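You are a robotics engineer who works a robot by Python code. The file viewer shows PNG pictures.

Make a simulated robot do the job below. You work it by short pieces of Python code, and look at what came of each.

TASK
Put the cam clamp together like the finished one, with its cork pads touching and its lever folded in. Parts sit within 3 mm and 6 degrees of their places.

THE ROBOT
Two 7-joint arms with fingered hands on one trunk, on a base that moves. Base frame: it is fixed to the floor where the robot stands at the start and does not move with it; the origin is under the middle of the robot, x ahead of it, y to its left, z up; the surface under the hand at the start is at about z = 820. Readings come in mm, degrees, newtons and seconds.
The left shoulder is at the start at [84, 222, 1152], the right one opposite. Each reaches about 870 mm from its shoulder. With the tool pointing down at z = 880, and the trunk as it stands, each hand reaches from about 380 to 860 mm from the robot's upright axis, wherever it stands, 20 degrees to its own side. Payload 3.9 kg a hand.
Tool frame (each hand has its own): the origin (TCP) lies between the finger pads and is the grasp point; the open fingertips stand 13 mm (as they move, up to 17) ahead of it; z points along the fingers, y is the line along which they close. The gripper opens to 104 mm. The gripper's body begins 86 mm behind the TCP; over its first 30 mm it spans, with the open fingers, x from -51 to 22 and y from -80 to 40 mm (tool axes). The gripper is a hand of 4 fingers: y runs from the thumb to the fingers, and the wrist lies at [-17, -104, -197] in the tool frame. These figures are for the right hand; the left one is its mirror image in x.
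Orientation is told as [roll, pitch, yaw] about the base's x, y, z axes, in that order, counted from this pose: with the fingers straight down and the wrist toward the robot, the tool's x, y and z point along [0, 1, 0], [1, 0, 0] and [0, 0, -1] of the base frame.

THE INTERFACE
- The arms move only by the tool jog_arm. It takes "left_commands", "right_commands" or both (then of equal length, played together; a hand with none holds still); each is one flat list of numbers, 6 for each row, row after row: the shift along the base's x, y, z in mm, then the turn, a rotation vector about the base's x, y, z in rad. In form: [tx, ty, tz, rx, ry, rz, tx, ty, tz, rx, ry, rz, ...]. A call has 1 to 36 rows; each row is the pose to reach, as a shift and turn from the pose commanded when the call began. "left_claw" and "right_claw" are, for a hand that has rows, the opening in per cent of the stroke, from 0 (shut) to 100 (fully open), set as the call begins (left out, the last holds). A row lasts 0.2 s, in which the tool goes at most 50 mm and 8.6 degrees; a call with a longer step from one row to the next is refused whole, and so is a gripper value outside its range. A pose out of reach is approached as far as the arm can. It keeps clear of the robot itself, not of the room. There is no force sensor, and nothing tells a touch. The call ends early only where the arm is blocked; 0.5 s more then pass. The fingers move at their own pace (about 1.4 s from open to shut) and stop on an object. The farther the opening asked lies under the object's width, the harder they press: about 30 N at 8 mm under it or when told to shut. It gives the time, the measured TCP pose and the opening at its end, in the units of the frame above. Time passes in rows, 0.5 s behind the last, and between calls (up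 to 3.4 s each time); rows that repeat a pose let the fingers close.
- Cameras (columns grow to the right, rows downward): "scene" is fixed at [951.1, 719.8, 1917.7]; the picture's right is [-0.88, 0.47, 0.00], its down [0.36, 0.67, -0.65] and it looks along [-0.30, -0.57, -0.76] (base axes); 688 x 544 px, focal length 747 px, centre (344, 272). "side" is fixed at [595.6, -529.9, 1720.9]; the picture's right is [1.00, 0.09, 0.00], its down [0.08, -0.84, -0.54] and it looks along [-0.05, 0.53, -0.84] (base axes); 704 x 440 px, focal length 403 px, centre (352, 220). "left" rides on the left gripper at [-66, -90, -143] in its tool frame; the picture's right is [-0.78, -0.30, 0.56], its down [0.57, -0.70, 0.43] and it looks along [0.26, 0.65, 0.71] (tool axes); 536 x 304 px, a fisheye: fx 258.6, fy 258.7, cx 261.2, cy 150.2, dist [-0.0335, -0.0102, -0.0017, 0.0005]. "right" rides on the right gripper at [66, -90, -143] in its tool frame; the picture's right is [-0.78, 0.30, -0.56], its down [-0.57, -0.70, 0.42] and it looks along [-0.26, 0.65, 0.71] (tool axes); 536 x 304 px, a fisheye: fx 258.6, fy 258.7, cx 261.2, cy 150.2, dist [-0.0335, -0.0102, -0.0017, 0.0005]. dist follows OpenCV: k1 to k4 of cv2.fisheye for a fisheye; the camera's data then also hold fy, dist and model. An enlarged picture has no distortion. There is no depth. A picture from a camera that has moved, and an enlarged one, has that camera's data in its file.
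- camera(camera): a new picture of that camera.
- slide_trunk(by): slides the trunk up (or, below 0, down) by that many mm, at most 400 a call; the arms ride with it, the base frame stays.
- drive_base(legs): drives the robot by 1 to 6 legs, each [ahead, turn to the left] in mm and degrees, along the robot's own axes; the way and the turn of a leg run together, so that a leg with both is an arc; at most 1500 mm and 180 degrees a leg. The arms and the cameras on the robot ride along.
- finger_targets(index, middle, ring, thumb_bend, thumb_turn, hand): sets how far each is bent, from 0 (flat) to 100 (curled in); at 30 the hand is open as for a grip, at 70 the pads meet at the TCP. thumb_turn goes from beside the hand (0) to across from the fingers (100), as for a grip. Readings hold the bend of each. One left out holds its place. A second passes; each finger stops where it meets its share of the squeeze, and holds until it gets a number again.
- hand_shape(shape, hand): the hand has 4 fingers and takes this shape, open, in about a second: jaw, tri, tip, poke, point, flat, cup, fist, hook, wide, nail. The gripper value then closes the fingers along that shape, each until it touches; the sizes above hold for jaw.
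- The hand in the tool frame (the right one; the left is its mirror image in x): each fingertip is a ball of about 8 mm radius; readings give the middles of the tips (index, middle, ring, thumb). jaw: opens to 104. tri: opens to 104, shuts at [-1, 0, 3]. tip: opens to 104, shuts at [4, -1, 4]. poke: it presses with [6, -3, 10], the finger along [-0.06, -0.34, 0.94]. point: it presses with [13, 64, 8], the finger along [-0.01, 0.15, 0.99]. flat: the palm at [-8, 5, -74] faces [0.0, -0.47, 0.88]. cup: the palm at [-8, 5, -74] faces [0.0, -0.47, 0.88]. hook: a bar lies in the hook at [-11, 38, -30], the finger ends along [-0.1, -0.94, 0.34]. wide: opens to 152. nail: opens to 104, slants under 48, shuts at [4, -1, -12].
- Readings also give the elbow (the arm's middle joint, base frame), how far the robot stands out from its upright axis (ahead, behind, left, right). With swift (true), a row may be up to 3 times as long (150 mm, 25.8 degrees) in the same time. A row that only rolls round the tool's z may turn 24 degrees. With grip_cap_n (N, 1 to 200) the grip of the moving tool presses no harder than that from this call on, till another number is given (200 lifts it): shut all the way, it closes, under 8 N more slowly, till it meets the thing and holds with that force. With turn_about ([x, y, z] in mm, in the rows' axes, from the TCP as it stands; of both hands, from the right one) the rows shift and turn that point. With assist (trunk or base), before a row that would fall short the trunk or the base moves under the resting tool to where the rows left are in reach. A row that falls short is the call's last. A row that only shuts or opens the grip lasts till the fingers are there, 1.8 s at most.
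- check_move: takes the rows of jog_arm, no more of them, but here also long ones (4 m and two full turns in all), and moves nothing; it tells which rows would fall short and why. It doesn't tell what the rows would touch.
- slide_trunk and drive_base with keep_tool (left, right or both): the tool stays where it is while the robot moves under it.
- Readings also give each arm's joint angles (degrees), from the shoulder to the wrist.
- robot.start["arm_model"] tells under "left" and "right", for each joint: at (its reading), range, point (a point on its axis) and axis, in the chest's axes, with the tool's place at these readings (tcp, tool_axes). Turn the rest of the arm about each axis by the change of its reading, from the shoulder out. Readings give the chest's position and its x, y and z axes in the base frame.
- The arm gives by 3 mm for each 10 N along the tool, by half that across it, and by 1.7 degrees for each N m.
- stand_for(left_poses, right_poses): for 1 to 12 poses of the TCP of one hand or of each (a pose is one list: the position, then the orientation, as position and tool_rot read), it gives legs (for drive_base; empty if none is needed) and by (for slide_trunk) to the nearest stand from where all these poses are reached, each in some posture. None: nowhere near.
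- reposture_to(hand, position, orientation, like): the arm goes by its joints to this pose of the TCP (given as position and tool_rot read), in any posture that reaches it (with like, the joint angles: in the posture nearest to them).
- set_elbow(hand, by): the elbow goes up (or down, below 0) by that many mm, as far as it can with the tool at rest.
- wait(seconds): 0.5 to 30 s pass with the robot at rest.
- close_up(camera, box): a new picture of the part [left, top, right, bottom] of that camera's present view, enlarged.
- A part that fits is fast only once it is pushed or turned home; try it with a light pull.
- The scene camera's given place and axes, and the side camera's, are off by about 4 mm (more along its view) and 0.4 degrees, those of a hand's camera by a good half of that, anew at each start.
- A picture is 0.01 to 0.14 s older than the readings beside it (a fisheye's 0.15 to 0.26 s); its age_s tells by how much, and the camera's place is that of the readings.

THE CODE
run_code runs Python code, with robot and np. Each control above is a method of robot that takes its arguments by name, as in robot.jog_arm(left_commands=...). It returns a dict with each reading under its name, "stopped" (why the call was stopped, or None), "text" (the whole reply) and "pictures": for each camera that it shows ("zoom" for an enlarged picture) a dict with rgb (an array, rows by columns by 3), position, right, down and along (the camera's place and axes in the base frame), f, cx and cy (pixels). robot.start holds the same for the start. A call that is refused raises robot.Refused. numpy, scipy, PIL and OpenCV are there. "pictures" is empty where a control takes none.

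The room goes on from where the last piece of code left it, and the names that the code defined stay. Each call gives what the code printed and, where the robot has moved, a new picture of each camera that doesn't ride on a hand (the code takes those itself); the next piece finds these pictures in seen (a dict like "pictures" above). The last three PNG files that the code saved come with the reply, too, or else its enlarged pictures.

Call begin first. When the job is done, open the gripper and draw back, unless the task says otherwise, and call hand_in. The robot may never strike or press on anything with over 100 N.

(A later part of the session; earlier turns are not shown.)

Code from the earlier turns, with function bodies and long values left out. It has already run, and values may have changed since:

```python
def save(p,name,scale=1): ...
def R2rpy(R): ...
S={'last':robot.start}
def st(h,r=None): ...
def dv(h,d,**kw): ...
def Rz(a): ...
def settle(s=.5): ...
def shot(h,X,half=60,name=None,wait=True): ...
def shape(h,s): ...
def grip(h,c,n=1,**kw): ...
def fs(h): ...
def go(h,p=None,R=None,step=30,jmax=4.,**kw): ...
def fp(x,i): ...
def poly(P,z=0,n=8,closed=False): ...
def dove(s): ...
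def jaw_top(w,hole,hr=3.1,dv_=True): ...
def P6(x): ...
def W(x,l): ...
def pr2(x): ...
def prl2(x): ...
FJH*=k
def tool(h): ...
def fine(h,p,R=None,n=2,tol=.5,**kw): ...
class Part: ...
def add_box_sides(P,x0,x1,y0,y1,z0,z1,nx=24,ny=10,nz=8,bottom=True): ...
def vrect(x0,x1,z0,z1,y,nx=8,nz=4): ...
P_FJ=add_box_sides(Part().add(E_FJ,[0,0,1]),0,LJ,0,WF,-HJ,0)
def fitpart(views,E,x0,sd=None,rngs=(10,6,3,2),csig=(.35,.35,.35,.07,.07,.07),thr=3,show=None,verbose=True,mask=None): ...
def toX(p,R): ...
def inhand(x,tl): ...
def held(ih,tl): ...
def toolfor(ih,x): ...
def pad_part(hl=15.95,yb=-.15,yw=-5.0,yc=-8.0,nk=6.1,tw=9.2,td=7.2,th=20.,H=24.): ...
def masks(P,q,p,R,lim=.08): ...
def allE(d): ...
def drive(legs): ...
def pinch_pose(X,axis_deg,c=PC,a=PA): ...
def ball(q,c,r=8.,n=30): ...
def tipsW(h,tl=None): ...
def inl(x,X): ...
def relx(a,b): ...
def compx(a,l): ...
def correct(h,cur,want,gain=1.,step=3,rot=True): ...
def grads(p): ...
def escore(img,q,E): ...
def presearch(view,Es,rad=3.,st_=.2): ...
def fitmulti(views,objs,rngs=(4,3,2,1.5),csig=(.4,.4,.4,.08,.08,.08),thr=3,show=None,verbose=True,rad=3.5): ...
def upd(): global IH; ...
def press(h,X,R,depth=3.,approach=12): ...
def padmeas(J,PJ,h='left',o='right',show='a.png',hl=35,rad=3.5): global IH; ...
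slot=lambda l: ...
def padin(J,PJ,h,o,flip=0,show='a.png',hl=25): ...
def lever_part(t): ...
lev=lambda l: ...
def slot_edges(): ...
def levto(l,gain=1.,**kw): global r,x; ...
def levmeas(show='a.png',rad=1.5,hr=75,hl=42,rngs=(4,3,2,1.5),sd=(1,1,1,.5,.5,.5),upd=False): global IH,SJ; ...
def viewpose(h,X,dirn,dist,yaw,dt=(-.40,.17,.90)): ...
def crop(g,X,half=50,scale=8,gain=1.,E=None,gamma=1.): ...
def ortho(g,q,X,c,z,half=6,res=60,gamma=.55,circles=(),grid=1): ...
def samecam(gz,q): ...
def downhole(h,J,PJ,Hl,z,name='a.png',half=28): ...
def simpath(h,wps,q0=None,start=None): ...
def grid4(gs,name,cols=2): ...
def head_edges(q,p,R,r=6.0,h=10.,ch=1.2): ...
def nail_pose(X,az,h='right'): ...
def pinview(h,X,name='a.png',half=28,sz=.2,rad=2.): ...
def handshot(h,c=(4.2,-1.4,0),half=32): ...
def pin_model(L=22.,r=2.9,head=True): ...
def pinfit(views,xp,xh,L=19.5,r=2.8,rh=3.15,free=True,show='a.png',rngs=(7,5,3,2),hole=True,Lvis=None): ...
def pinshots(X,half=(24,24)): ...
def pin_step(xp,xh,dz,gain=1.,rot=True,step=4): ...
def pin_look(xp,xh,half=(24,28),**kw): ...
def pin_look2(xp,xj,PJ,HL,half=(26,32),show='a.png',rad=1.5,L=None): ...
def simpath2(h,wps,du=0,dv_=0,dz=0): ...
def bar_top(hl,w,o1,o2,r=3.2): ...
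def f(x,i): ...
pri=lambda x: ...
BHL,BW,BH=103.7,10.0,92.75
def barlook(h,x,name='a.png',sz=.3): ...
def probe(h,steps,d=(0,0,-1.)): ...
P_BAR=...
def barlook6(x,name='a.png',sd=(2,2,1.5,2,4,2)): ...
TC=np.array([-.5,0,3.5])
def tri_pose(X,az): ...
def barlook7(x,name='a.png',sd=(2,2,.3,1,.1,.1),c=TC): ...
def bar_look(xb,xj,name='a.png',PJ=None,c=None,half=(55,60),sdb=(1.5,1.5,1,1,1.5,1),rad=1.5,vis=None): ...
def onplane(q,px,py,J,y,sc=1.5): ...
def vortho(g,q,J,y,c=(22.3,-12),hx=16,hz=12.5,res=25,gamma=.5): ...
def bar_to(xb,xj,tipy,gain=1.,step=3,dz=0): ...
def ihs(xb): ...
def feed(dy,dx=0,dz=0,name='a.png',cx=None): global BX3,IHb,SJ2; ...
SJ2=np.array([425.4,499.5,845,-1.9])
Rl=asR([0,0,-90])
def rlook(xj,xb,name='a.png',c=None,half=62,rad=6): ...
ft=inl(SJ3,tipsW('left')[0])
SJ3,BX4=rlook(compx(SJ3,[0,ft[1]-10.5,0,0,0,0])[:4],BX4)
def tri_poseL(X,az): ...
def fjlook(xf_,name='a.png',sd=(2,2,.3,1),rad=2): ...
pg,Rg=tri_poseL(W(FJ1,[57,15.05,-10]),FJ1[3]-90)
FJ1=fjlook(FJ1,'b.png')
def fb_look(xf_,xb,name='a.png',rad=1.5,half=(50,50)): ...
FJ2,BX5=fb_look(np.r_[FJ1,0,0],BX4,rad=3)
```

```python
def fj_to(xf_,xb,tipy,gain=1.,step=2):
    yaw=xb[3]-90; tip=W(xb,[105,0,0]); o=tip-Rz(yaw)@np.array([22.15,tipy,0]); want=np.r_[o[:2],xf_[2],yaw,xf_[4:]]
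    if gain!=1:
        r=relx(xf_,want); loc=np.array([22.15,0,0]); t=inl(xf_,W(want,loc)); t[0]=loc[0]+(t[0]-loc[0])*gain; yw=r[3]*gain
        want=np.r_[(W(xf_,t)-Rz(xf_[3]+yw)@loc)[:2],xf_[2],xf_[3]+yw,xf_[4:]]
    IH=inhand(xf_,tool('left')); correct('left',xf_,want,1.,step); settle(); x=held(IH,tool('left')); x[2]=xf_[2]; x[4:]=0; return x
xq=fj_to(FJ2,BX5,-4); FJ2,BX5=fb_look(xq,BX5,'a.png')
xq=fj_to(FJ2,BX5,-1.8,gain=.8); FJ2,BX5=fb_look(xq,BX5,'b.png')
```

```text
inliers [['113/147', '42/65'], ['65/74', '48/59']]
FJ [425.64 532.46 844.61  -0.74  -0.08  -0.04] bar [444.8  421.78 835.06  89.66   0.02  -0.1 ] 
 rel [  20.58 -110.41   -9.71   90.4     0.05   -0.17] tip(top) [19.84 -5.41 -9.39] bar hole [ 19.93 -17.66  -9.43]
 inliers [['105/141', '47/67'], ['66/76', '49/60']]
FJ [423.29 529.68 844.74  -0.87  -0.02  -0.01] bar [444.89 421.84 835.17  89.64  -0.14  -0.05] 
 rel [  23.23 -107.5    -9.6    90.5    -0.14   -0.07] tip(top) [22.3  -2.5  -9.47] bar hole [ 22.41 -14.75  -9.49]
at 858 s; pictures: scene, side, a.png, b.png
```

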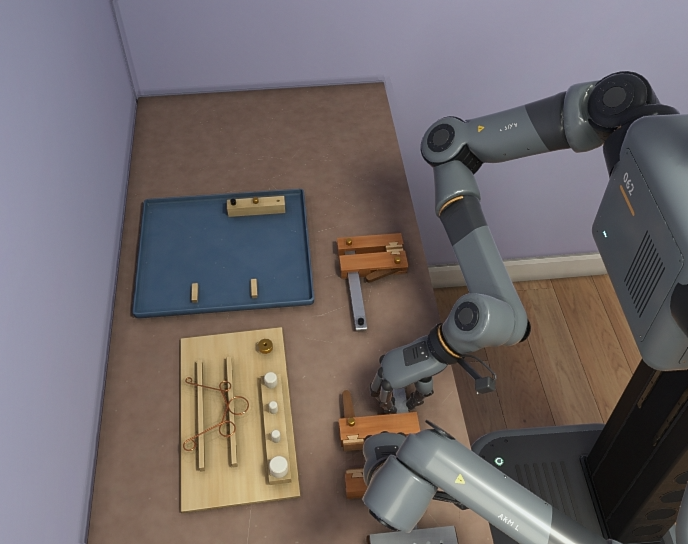

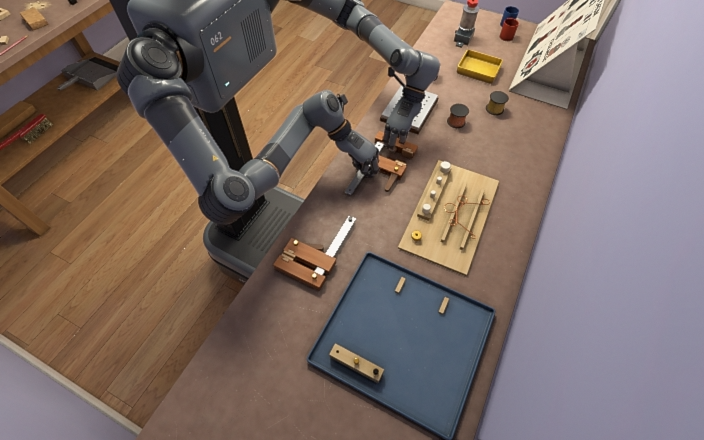

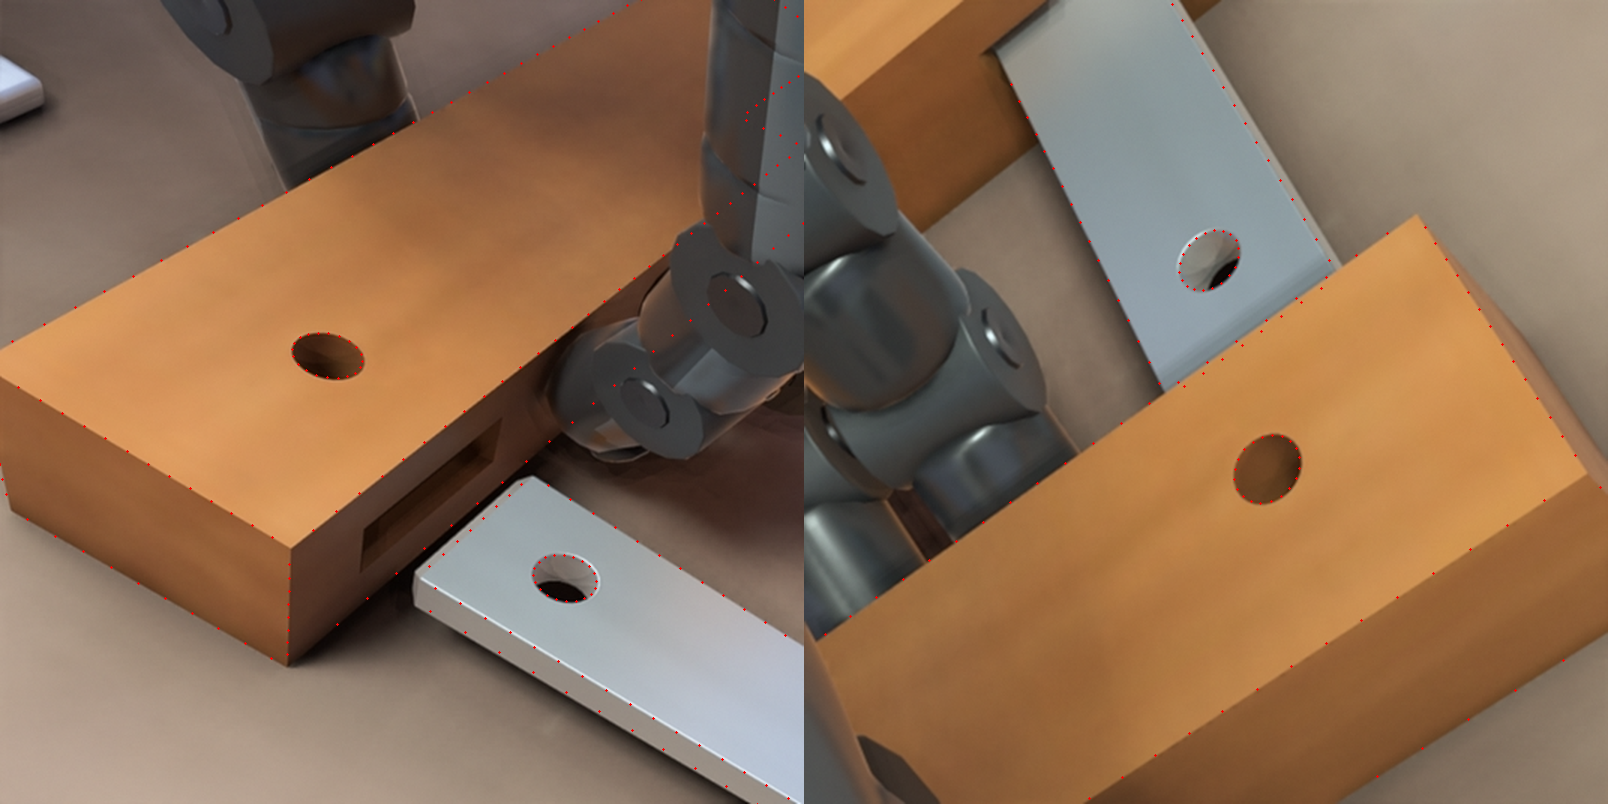

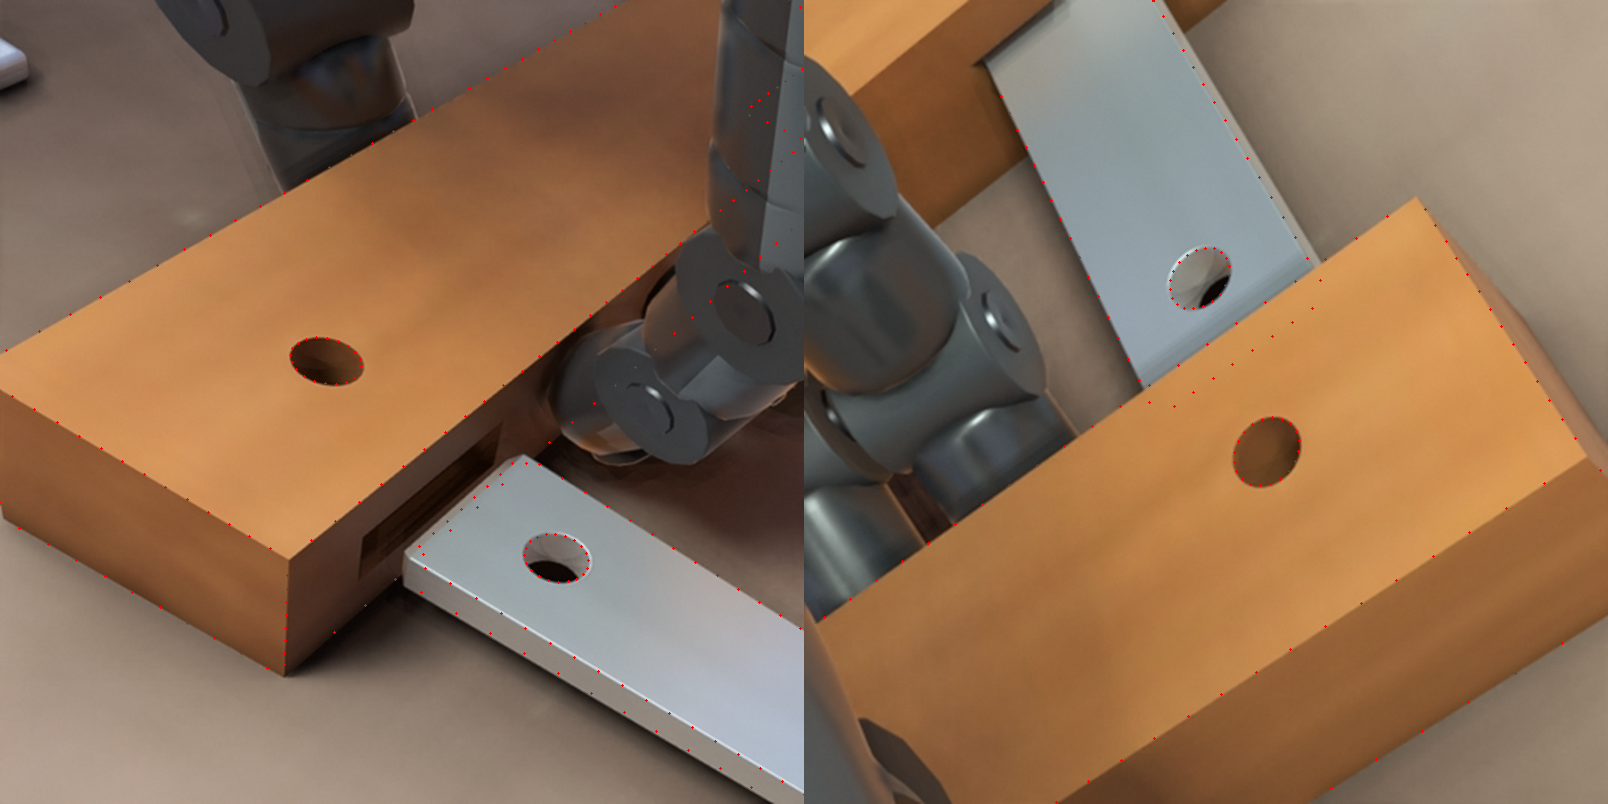

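```python
def fj_push(dy,dx=0,name='a.png'):
    global FJ2,BX5
    IH=inhand(FJ2,tool('left')); dv('left',Rz(BX5[3]-90)@np.array([dx,-dy,0]),step=1.5); settle(); x=held(IH,tool('left')); x[2]=FJ2[2]; x[4:]=0; print('expect',x)
    settle(); c=W(x,[28,-2,-6]); vv=[shot('right',c,55,wait=False),shot('left',c,55,wait=False)]; S['vv']=vv
    hi=-relx(x,BX5)[1]-3; PB=Part()
    for E,n in P_BAR.L: PB.add(E[(E[:,0]>52)&(E[:,0]<hi)&(np.abs(E[:,1])>9)],*n)
    FJ2,xb=fitmulti(vv,[(P_FJ,x,[2,2,.3,1.5,1,.5]),(PB,BX5,[1,.05,.7,.5,.5,.3])],rngs=(7,5,3,2),rad=2,thr=2,show=name); BX5=xb
    print('FJ',FJ2,'bar',xb,'\n rel',relx(FJ2,xb),'tip(top)',inl(FJ2,W(xb,[105,0,0])),'bar hole',inl(FJ2,W(xb,[BH,0,0]))); fs('left'); st('right')
fj_push(14)
```

```text
left pos [480.1  526.56 838.2 ] rot [  0.1  -1.4 -91. ] w 25.0 | cmd [480.44 526.88 837.28] [  0.    -1.24 -90.7 ] | J [ 17  50 -26 114  82 -75 -51] elb [ 187.  803. 1016.] | stop None t 859.8
expect [423.16 513.69 844.74  -0.86   0.     0.  ]
 inliers [['127/158', '24/32'], ['81/85', '11/24']]
FJ [423.06 512.51 844.43   0.69  -0.05  -0.11] bar [443.93 421.84 836.44  90.02   0.53  -0.31] 
 rel [ 19.75 -90.91  -8.1   89.32   0.64  -0.36] tip(top) [21.   14.08 -7.45] bar hole [20.85  1.83 -7.53]
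left tri w 25.0 bend [62.0, 62.0, 100.0, 60.0, 100.0] tips [[-7.7, 19.3, 4.0], [11.0, 19.5, 3.7], [29.7, -4.1, -64.8], [0.2, -23.1, 2.7]]
right pos [445.81 413.06 835.9 ] rot [ 1.6 -2.2 -1.4] w 12.9 | cmd [447.55 411.66 836.1 ] [ 1.42 -1.78 -1.36] | J [ 53  34 -88 120  13 -88 104] elb [ 310.   46. 1059.] | stop None t 860.8
at 861 s; pictures: scene, side, a.png
```

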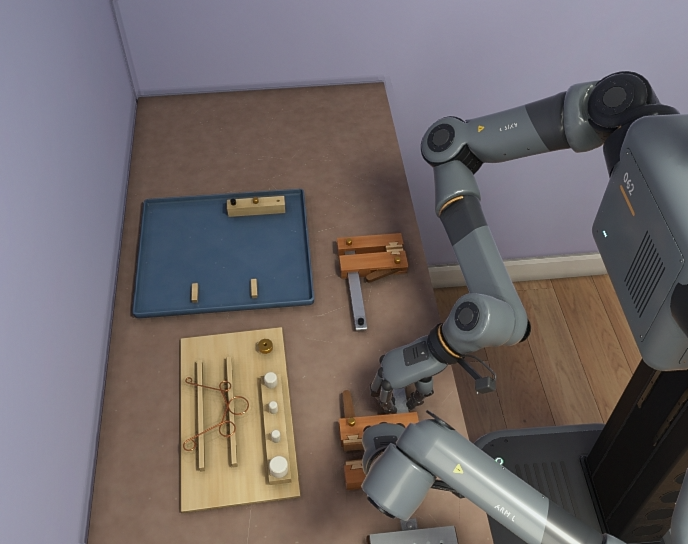

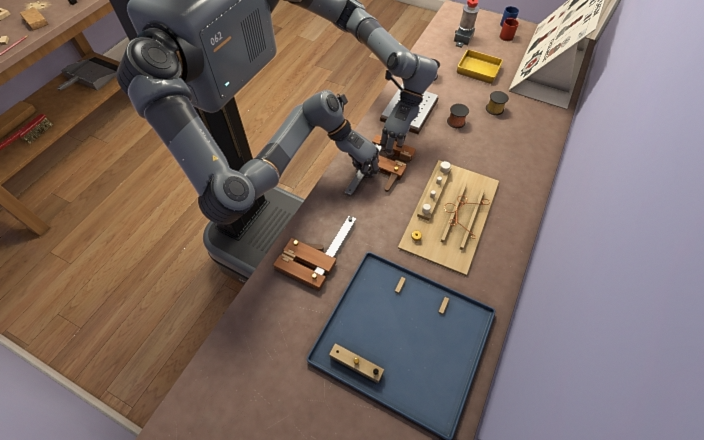

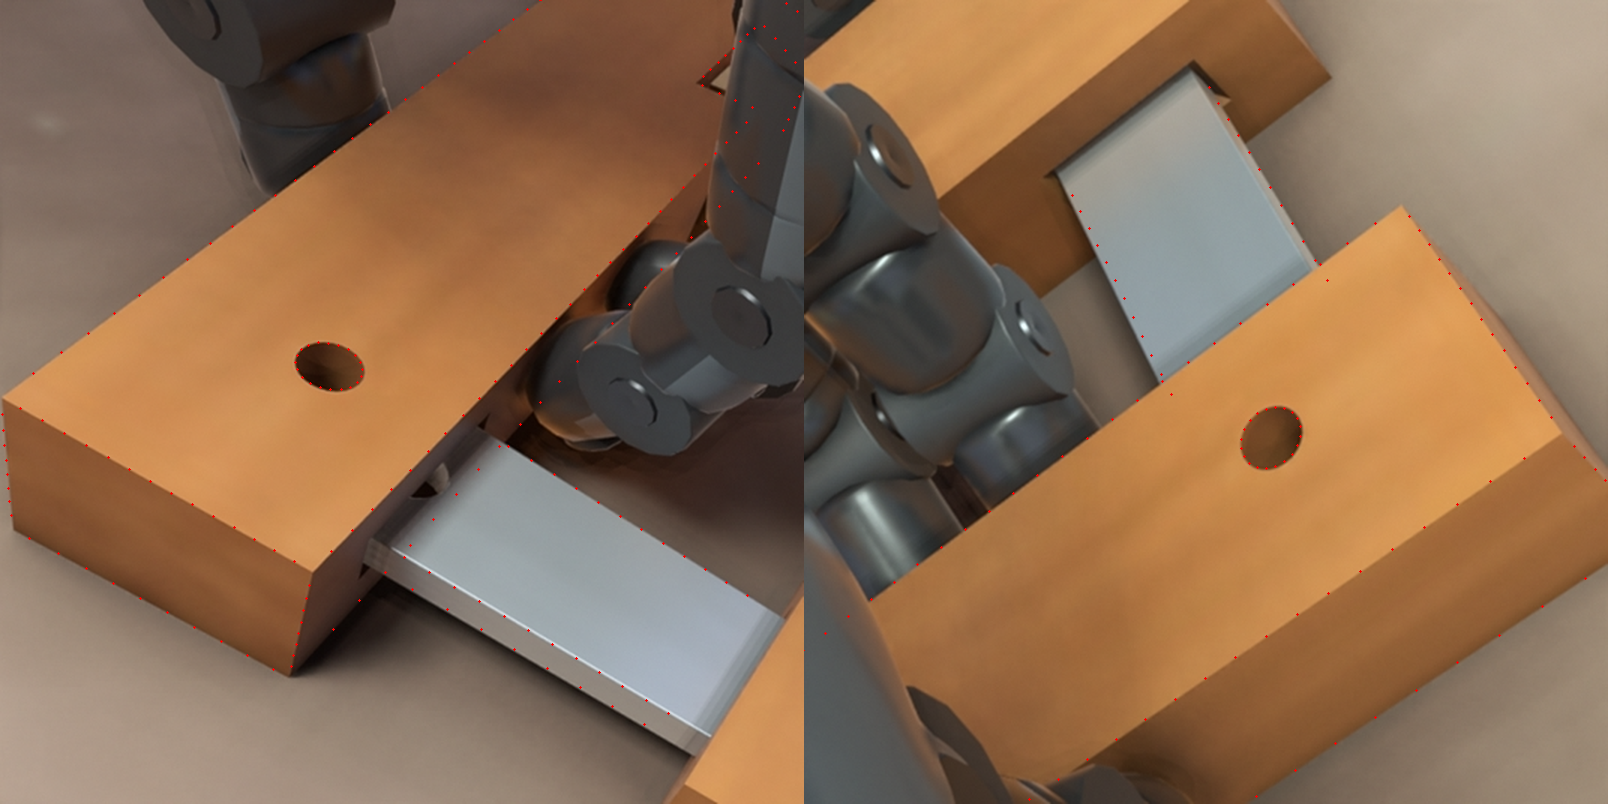

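```python
BX5=np.array([444.6,421.84,835.3,89.8,0,0]); fj_push(11.5,dx=-.3)
```

```text
left pos [478.98 516.91 837.6 ] rot [  0.2  -1.4 -91. ] w 25.0 | cmd [480.1  515.38 837.28] [  0.    -1.24 -90.7 ] | J [ 18  49 -27 114  81 -75 -50] elb [ 192.  800. 1013.] | stop None t 862.7
expect [422.54 503.19 844.43   0.77   0.     0.  ]
 inliers [['113/141', '18/24'], ['81/85', '8/18']]
FJ [422.93 504.05 844.32  -0.52   0.12   0.  ] bar [444.02 421.84 836.48  90.08  -0.04  -0.25] 
 rel [ 21.84 -82.03  -7.67  90.6   -0.04  -0.13] tip(top) [20.74 22.97 -7.43] bar hole [20.87 10.72 -7.46]
left tri w 25.2 bend [62.0, 62.0, 100.0, 60.0, 100.0] tips [[-7.7, 19.3, 4.0], [10.6, 18.9, 2.9], [29.7, -4.1, -64.8], [0.2, -23.1, 2.7]]
right pos [446.07 412.95 835.7 ] rot [ 1.5 -2.  -1.5] w 14.3 | cmd [447.55 411.66 836.1 ] [ 1.42 -1.78 -1.36] | J [ 53  34 -88 120  13 -88 104] elb [ 310.   46. 1059.] | stop None t 863.7
at 864 s; pictures: scene, side, a.png
```

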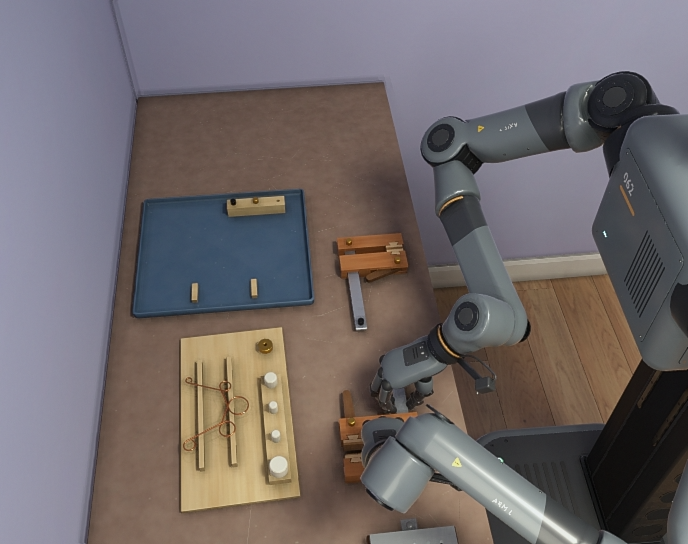

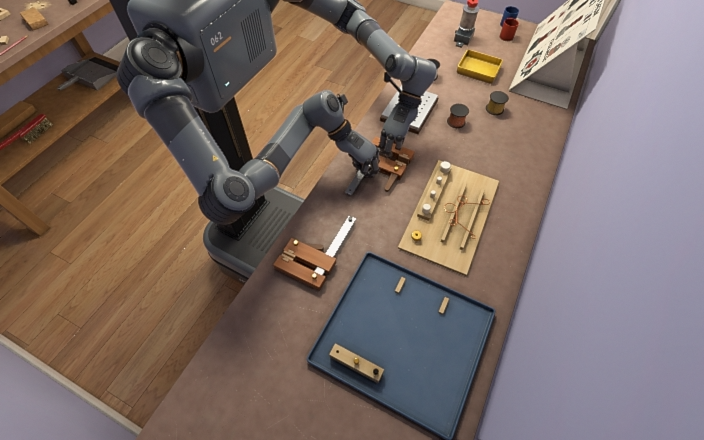

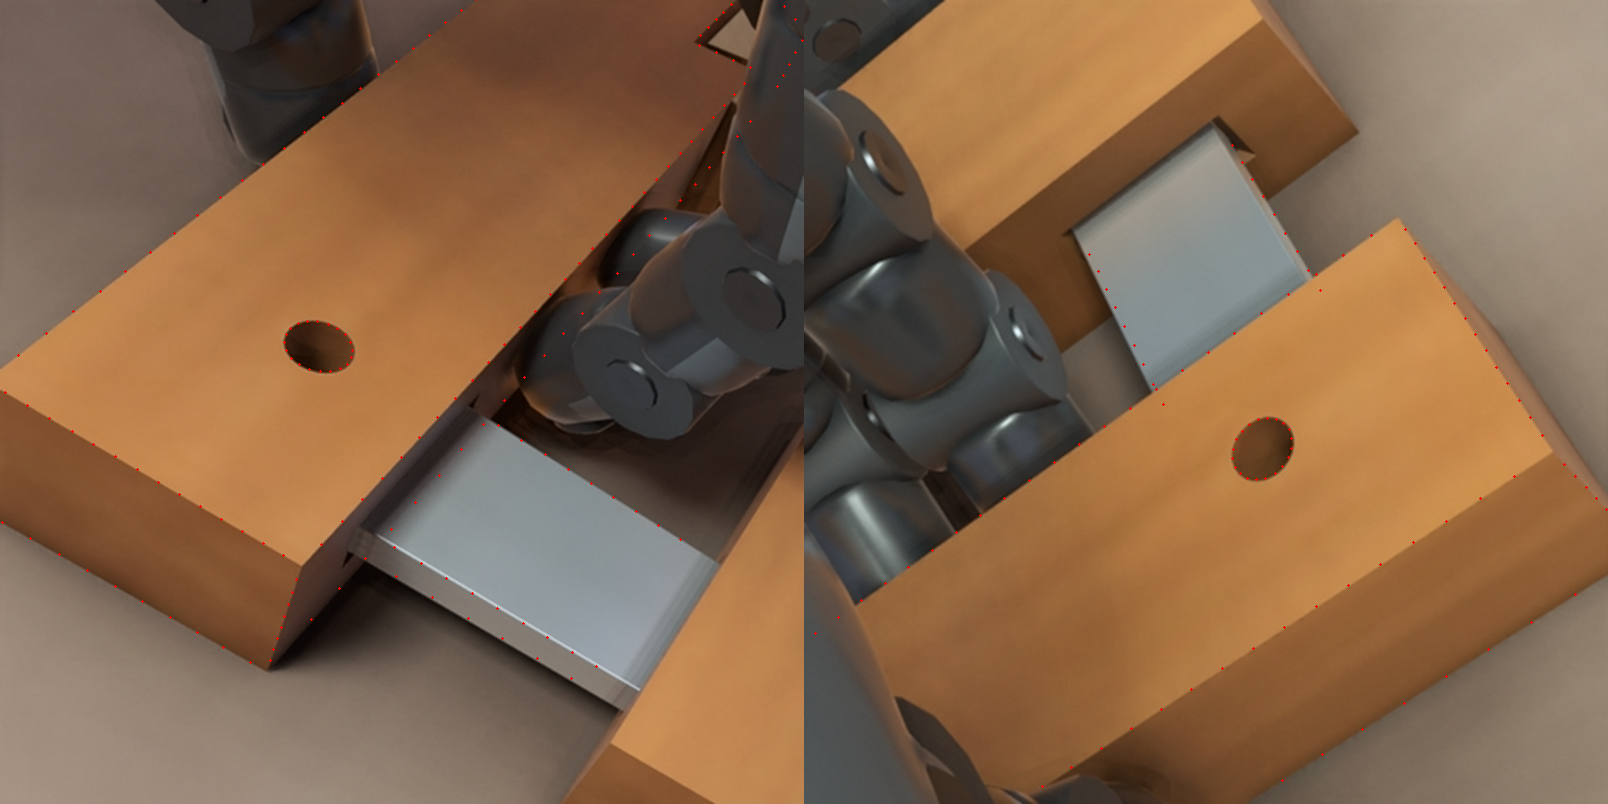

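```python
BX5=np.array([444.6,421.84,835.3,89.8,0,0]); fj_push(3.2); fs('right')
gq=shot('right',W(BX5,[-92,0,0]),30,wait=False); save(gq,'b.png')
```

```text
left pos [478.37 513.64 837.5 ] rot [  0.   -1.5 -91. ] w 25.4 | cmd [480.08 512.18 837.28] [  0.    -1.24 -90.7 ] | J [ 18  48 -27 114  81 -75 -50] elb [ 193.  799. 1014.] | stop None t 864.5
expect [422.89 501.62 844.32  -0.55   0.     0.  ]
 inliers [['121/141', '16/21'], ['80/85', '7/16']]
FJ [422.71 500.95 844.29   0.15   0.07  -0.01] bar [444.1  421.84 836.33  90.11  -0.11  -0.23] 
 rel [ 21.18 -79.18  -7.87  89.96  -0.11  -0.16] tip(top) [21.26 25.82 -7.58] bar hole [21.25 13.57 -7.61]
left tri w 25.4 bend [61.0, 62.0, 100.0, 60.0, 100.0] tips [[-7.7, 19.3, 4.0], [10.6, 18.9, 2.9], [29.7, -4.1, -64.8], [0.2, -23.1, 2.7]]
right pos [446.1  412.85 835.8 ] rot [ 1.5 -2.  -1.5] w 14.3 | cmd [447.55 411.66 836.1 ] [ 1.42 -1.78 -1.36] | J [ 53  34 -88 120  13 -88 104] elb [ 310.   46. 1059.] | stop None t 865.5
right tri w 14.3 bend [66.0, 65.0, 100.0, 63.0, 100.0] tips [[7.7, 12.7, 3.7], [-10.9, 13.7, 4.3], [-30.0, -4.6, -63.8], [-0.1, -18.2, 2.9]]
at 866 s; pictures: scene, side, a.png, b.png
```

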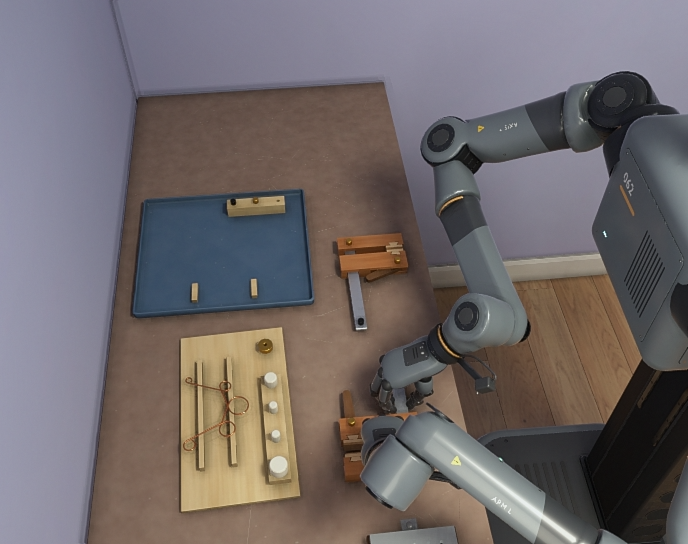

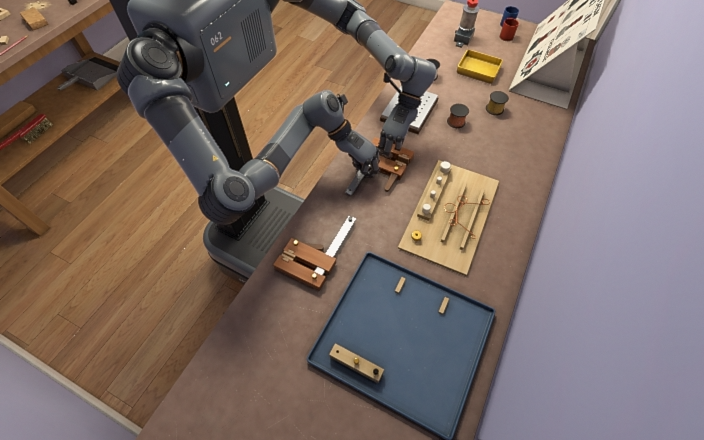

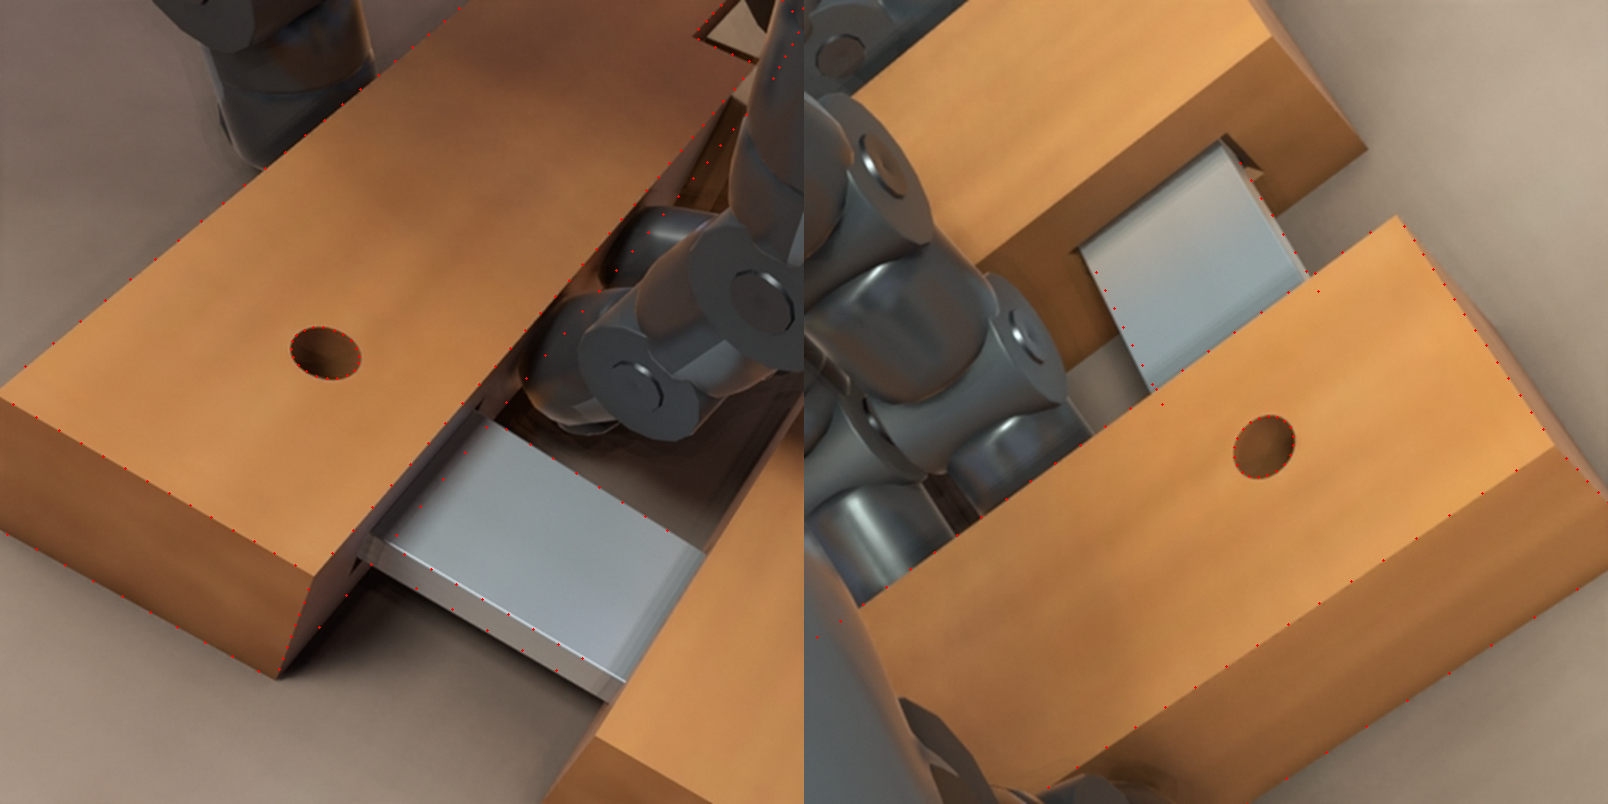

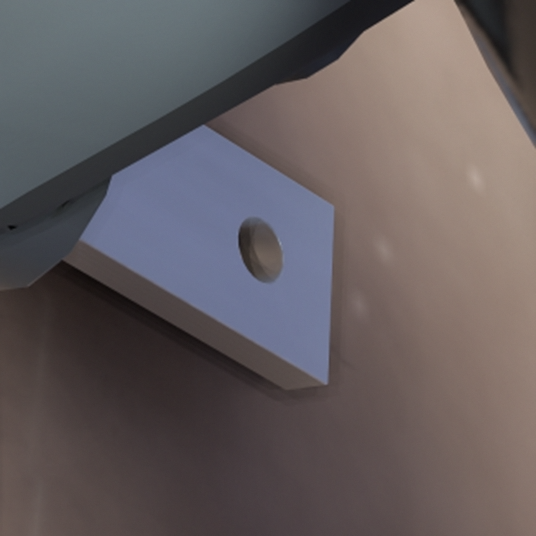

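```python
dv('left',[0,.6,0],step=1,quiet=True); grip('left',35,n=4,grip_cap_n=12); fs('left'); dv('left',[0,0,35],step=5); dv('left',[0,15,60],step=15)
FJ=np.r_[FJ2[:2],844.8,FJ2[3]]
pv,Rv=viewpose('left',W(FJ,FJH),[0,-.02,-1],270,-25); print(pv,R2rpy(Rv),FJH)
simpath('left',[((560,620,985),[0,0,-80]),(pv,Rv)])
```

```text
left tri w 35.6 bend [57.0, 57.0, 100.0, 56.0, 100.0] tips [[-9.5, 24.6, 4.1], [10.4, 23.4, 4.0], [29.7, -4.1, -64.8], [-0.5, -28.4, 3.1]]
left pos [478.4  514.62 872.6 ] rot [  0.1  -1.4 -91. ] w 36.9 | cmd [480.08 512.78 872.28] [  0.    -1.24 -90.7 ] | J [ 19  50 -24 117  84 -77 -46] elb [ 196.  805. 1025.] | stop None t 869.4
left pos [478.01 530.35 933.9 ] rot [  0.1  -1.4 -90.9] w 36.9 | cmd [480.08 527.78 932.28] [  0.    -1.24 -90.7 ] | J [ 21  54 -18 120  90 -82 -43] elb [ 202.  816. 1045.] | stop None t 870.9
[558.95 600.14 992.85] [ 22.89   9.35 -23.09] [22.04 13.06  0.  ]
(560, 620, 985) [0, 0, -80] q [ 30.  57. -12. 103.  94. -88. -44.] min|q6| 82.0 err 0.0 elb [ 234.  822. 1081.]
[558.95 600.14 992.85] [ 22.89   9.35 -23.09] q [ 34.  58. -33. 126.  38. -92.  24.] min|q6| 79.0 err 0.0 elb [ 243.  817. 1082.]
at 871 s; pictures: scene, side
```

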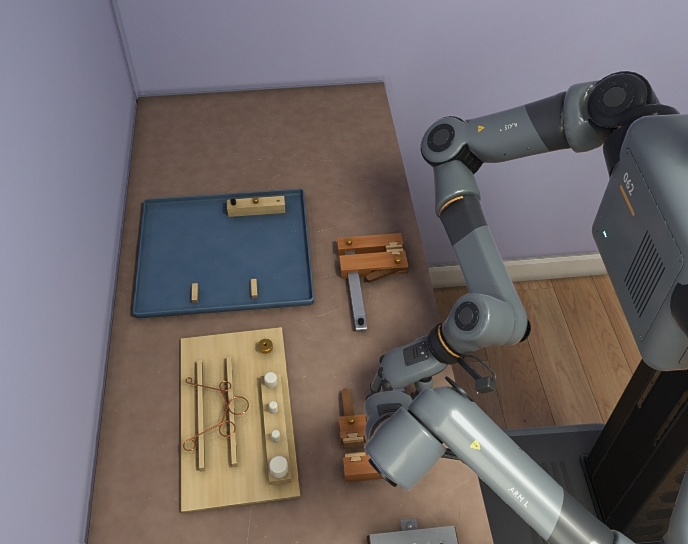

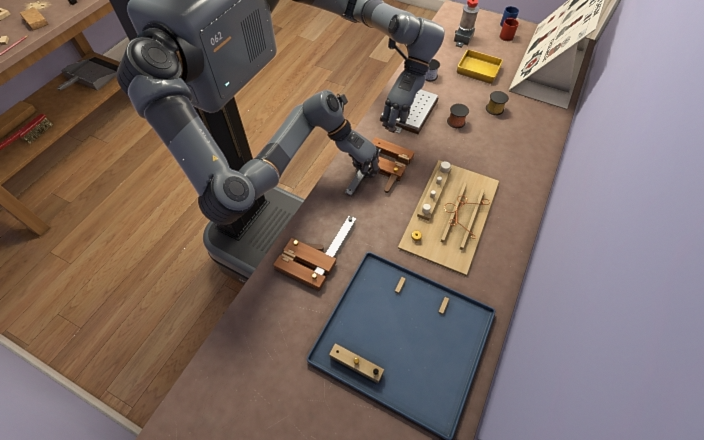

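```python
go('left',(560,620,985),[0,0,-80]); go('left',pv,Rv)
FJ=downhole('left',FJ,P_FJ,FJH,-9.1,'a.png'); g=shot('left',W(FJ,[50,-50,0]),130); save(g,'b.png',1.5)
```

```text
left pos [558.97 620.19 984.8 ] rot [ -0.1  -0.2 -80.2] w 36.9 | cmd [560. 620. 985.] [  0.   0. -80.] | J [ 30  57 -12 103  94 -88 -44] elb [ 235.  822. 1082.] | stop None t 872.5
left pos [557.7  599.57 992.5 ] rot [ 22.8   8.9 -23.1] w 36.9 | cmd [558.95 600.14 992.85] [ 22.89   9.35 -23.09] | J [ 33  58 -33 126  38 -92  24] elb [ 243.  822. 1081.] | stop None t 876.7
jaw [422.95 501.1  844.71  -0.12] camera over hole [ -2.42   5.52 269.58] parallax of top rim at z [ 0.08 -0.19]
at 878 s; pictures: scene, side, a.png, b.png
```

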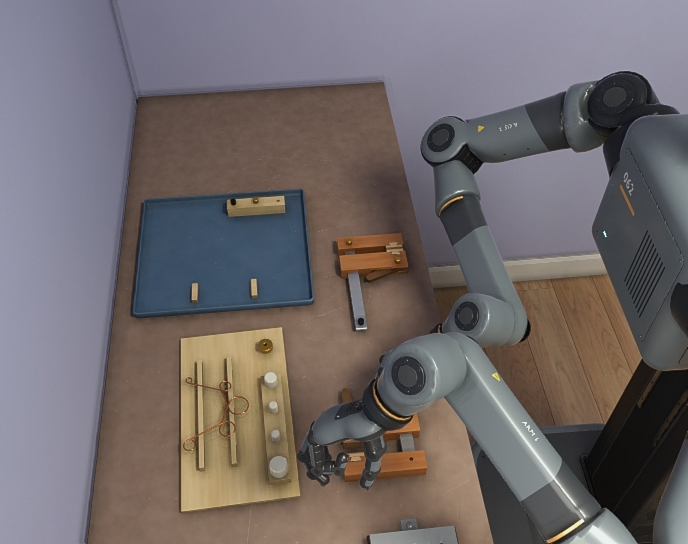

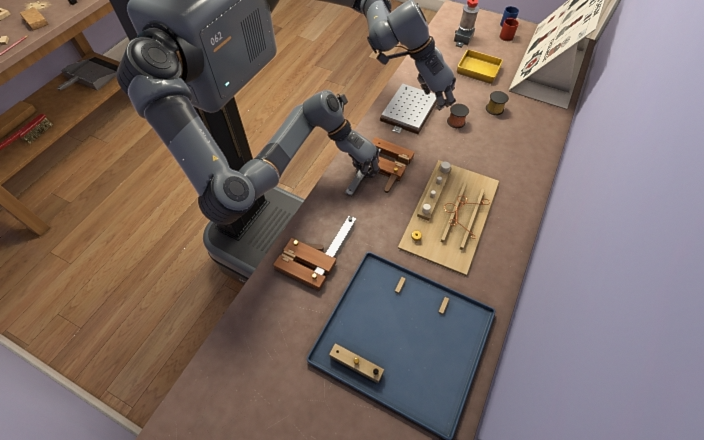

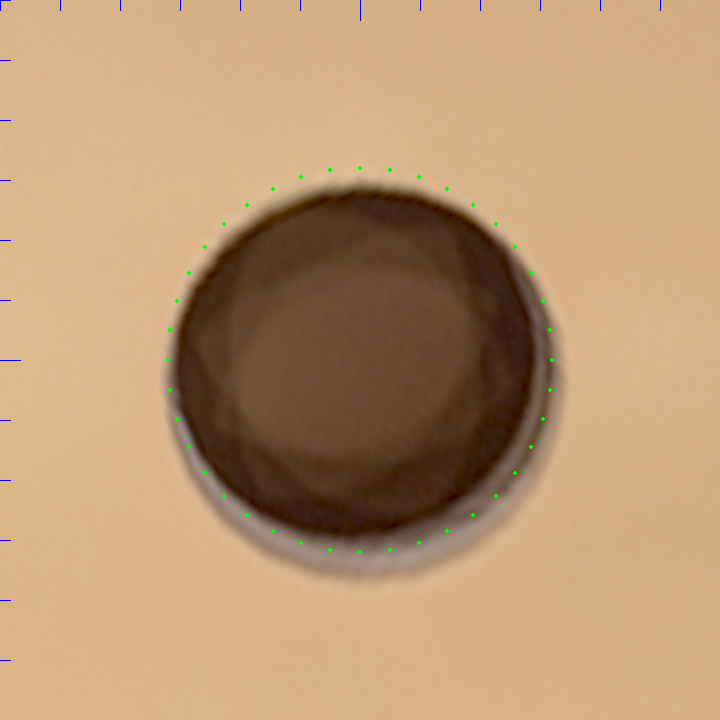

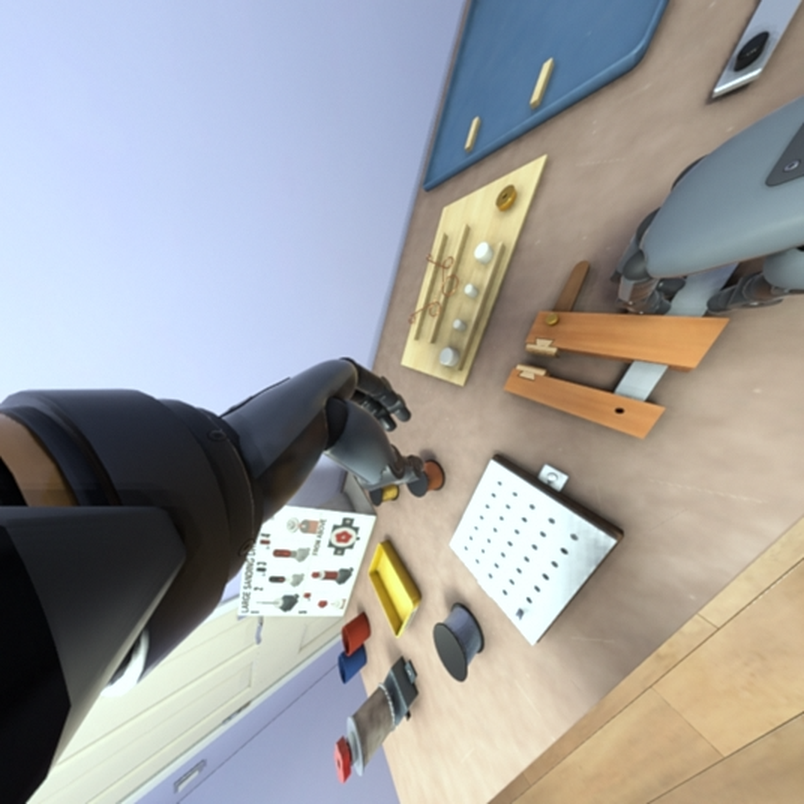

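```python
grip('right',28,n=4,grip_cap_n=12); fs('right'); dv('right',[0,-8,0],step=2,quiet=True); dv('right',[0,-10,30],step=5); dv('right',[30,-40,50],step=15)
FJ=downhole('left',FJ,P_FJ,FJH,-9.1,'a.png'); g=shot('right',W(FJ,[50,-20,0]),75); save(g,'b.png',1.5)
```

```text
right tri w 30.6 bend [59.0, 58.0, 95.0, 57.0, 100.0] tips [[9.2, 22.4, 4.6], [-11.3, 21.2, 4.4], [-29.4, -7.6, -54.1], [-0.1, -24.0, 2.9]]
right pos [447.33 393.79 866.7 ] rot [ 1.7 -2.  -1.5] w 30.6 | cmd [447.55 393.66 866.1 ] [ 1.42 -1.78 -1.36] | J [ 53  39 -85 126  15 -90 102] elb [ 305.   27. 1071.] | stop None t 882.4
right pos [477.21 352.55 919.5 ] rot [ 1.7 -2.1 -1.4] w 30.2 | cmd [477.55 353.66 916.1 ] [ 1.42 -1.78 -1.36] | J [ 56  49 -78 131  24 -88  96] elb [ 302.  -15. 1110.] | stop None t 883.9
jaw [423.08 500.83 844.66  -0.11] camera over hole [ -2.44   5.52 269.57] parallax of top rim at z [ 0.08 -0.19]
at 885 s; pictures: scene, side, a.png, b.png
```

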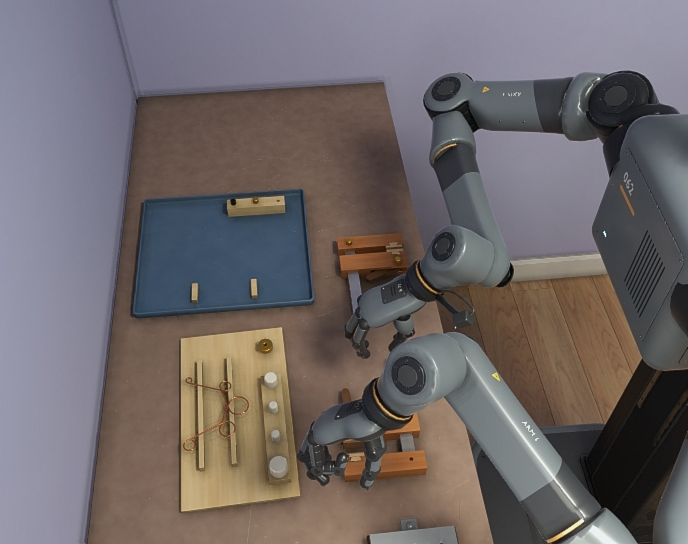

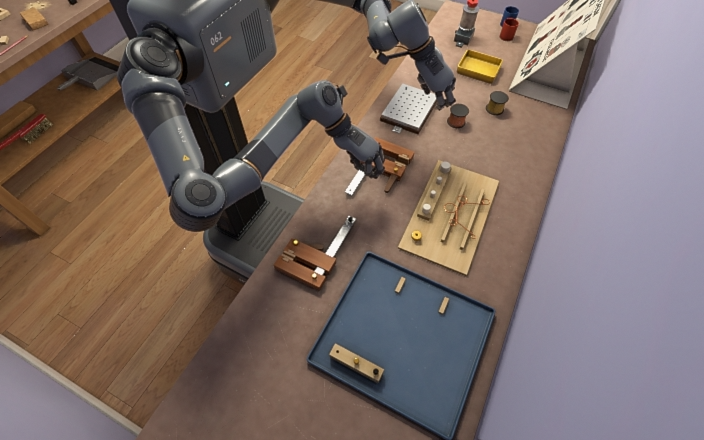

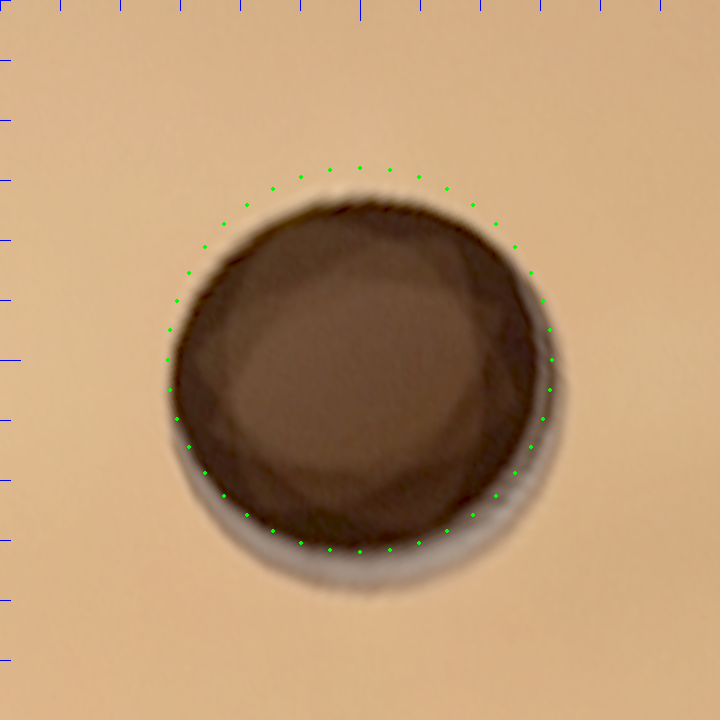

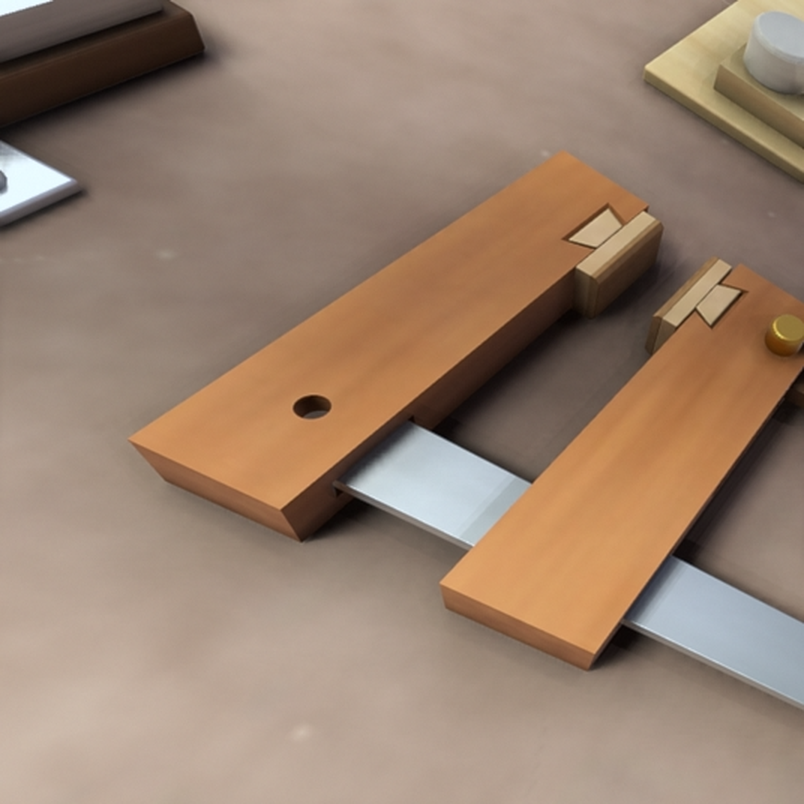

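```python
go('left',(560,620,985),[0,0,-80]); go('left',(540,700,960),[0,0,-92])
PIN2=np.array([669,-75.5,848.7])
for az in (30,42):
    p,R=nail_pose(PIN2+[0,0,7.3],az); print(az)
    simpath('right',[((560,250,950),R),(p+[0,0,80],R),(p,R),(p+[45,0,0],R),((560,250,950),R),((449,510,900),R),((449,510,842),R),((449,510,900),R),((449,326,900),R),((449,326,832),R)])
```

```text
left pos [558.69 620.08 985.9 ] rot [  0.3  -0.1 -80.1] w 36.9 | cmd [560. 620. 985.] [  0.   0. -80.] | J [ 30  58 -13 104  95 -86 -44] elb [ 230.  826. 1087.] | stop None t 888.9
left pos [536.85 699.96 960.3 ] rot [  0.4  -0.  -91.9] w 36.9 | cmd [540. 700. 960.] [  0.   0. -92.] | J [ 26  62  -9  95 102 -95 -66] elb [ 212.  839. 1090.] | stop None t 890.5
30
(560, 250, 950) [ 0.76 -2.58 13.64] q [ 57.  70. -70. 126.  40. -59.  68.] min|q6| 59.0 err 0.0 elb [ 251.  -80. 1174.]
[671.85 -78.96 923.67] [ 0.76 -2.58 13.64] q [ 57.  78. -68.  79.  97. -36.  -5.] min|q6| 33.0 err 0.0 elb [ 225.  -98. 1201.]
[671.85 -78.96 843.67] [ 0.76 -2.58 13.64] q [ 52.  71. -70.  71.  97. -30.  -9.] min|q6| 30.0 err 0.0 elb [ 240.  -86. 1164.]
[716.85 -78.96 843.67] [ 0.76 -2.58 13.64] q [ 57.  59. -66.  52. 102. -36. -20.] min|q6| 30.0 err 0.0 elb [ 285.  -45. 1144.]
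(560, 250, 950) [ 0.76 -2.58 13.64] q [ 60.  71. -74. 126.  40. -57.  69.] min|q6| 28.0 err 0.0 elb [ 253.  -80. 1186.]
(449, 510, 900) [ 0.76 -2.58 13.64] q [ 65.  23. -85. 115.  24. -85.  94.] min|q6| 57.0 err 0.0 elb [ 352.  115. 1096.]
(449, 510, 842) [ 0.76 -2.58 13.64] q [ 62.  22. -91. 109.  18. -80.  96.] min|q6| 80.0 err 0.0 elb [ 342.  118. 1074.]
(449, 510, 900) [ 0.76 -2.58 13.64] q [ 65.  23. -85. 115.  24. -85.  94.] min|q6| 80.0 err 0.0 elb [ 352.  115. 1096.]
(449, 326, 900) [ 0.76 -2.58 13.64] q [ 55.  62. -85. 138.  19. -71.  88.] min|q6| 71.0 err 0.0 elb [ 270.  -58. 1139.]
(449, 326, 832) [ 0.76 -2.58 13.64] q [ 50.  57. -90. 129.   8. -66.  90.] min|q6| 66.0 err 0.0 elb [ 264.  -49. 1104.]
42
(560, 250, 950) [ 0.76 -2.58 25.64] q [ 59.  73. -71. 125.  48. -49.  53.] min|q6| 49.0 err 0.0 elb [ 245.  -86. 1188.]
[672.51 -78.29 923.67] [ 0.76 -2.58 25.64] q [ 58.  74. -65.  70. 112. -44. -30.] min|q6| 33.0 err 0.0 elb [ 240.  -89. 1195.]
[672.51 -78.29 843.67] [ 0.76 -2.58 25.64] q [ 53.  67. -64.  61. 113. -39. -37.] min|q6| 39.0 err 0.0 elb [ 255.  -74. 1155.]
[717.51 -78.29 843.67] [ 0.76 -2.58 25.64] q [ 61.  49. -60.  31. 113. -49. -49.] min|q6| 39.0 err 0.0 elb [ 316.   -8. 1139.]
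(560, 250, 950) [ 0.76 -2.58 25.64] q [ 65.  74. -78. 125.  48. -46.  56.] min|q6| 28.0 err 0.0 elb [ 248.  -84. 1208.]
(449, 510, 900) [ 0.76 -2.58 25.64] q [ 67.  28. -86. 117.  26. -75.  85.] min|q6| 46.0 err 0.0 elb [ 354.   94. 1110.]
(449, 510, 842) [ 0.76 -2.58 25.64] q [ 63.  26. -92. 111.  19. -70.  87.] min|q6| 70.0 err 0.0 elb [ 344.   98. 1085.]
(449, 510, 900) [ 0.76 -2.58 25.64] q [ 67.  28. -86. 117.  26. -75.  85.] min|q6| 70.0 err 0.0 elb [ 354.   94. 1110.]
(449, 326, 900) [ 0.76 -2.58 25.64] q [ 58.  66. -86. 138.  21. -59.  77.] min|q6| 59.0 err 0.0 elb [ 261.  -70. 1159.]
(449, 326, 832) [ 0.76 -2.58 25.64] q [ 51.  61. -90. 129.  10. -55.  80.] min|q6| 55.0 err 0.0 elb [ 257.  -61. 1119.]
at 891 s; pictures: scene, side
```

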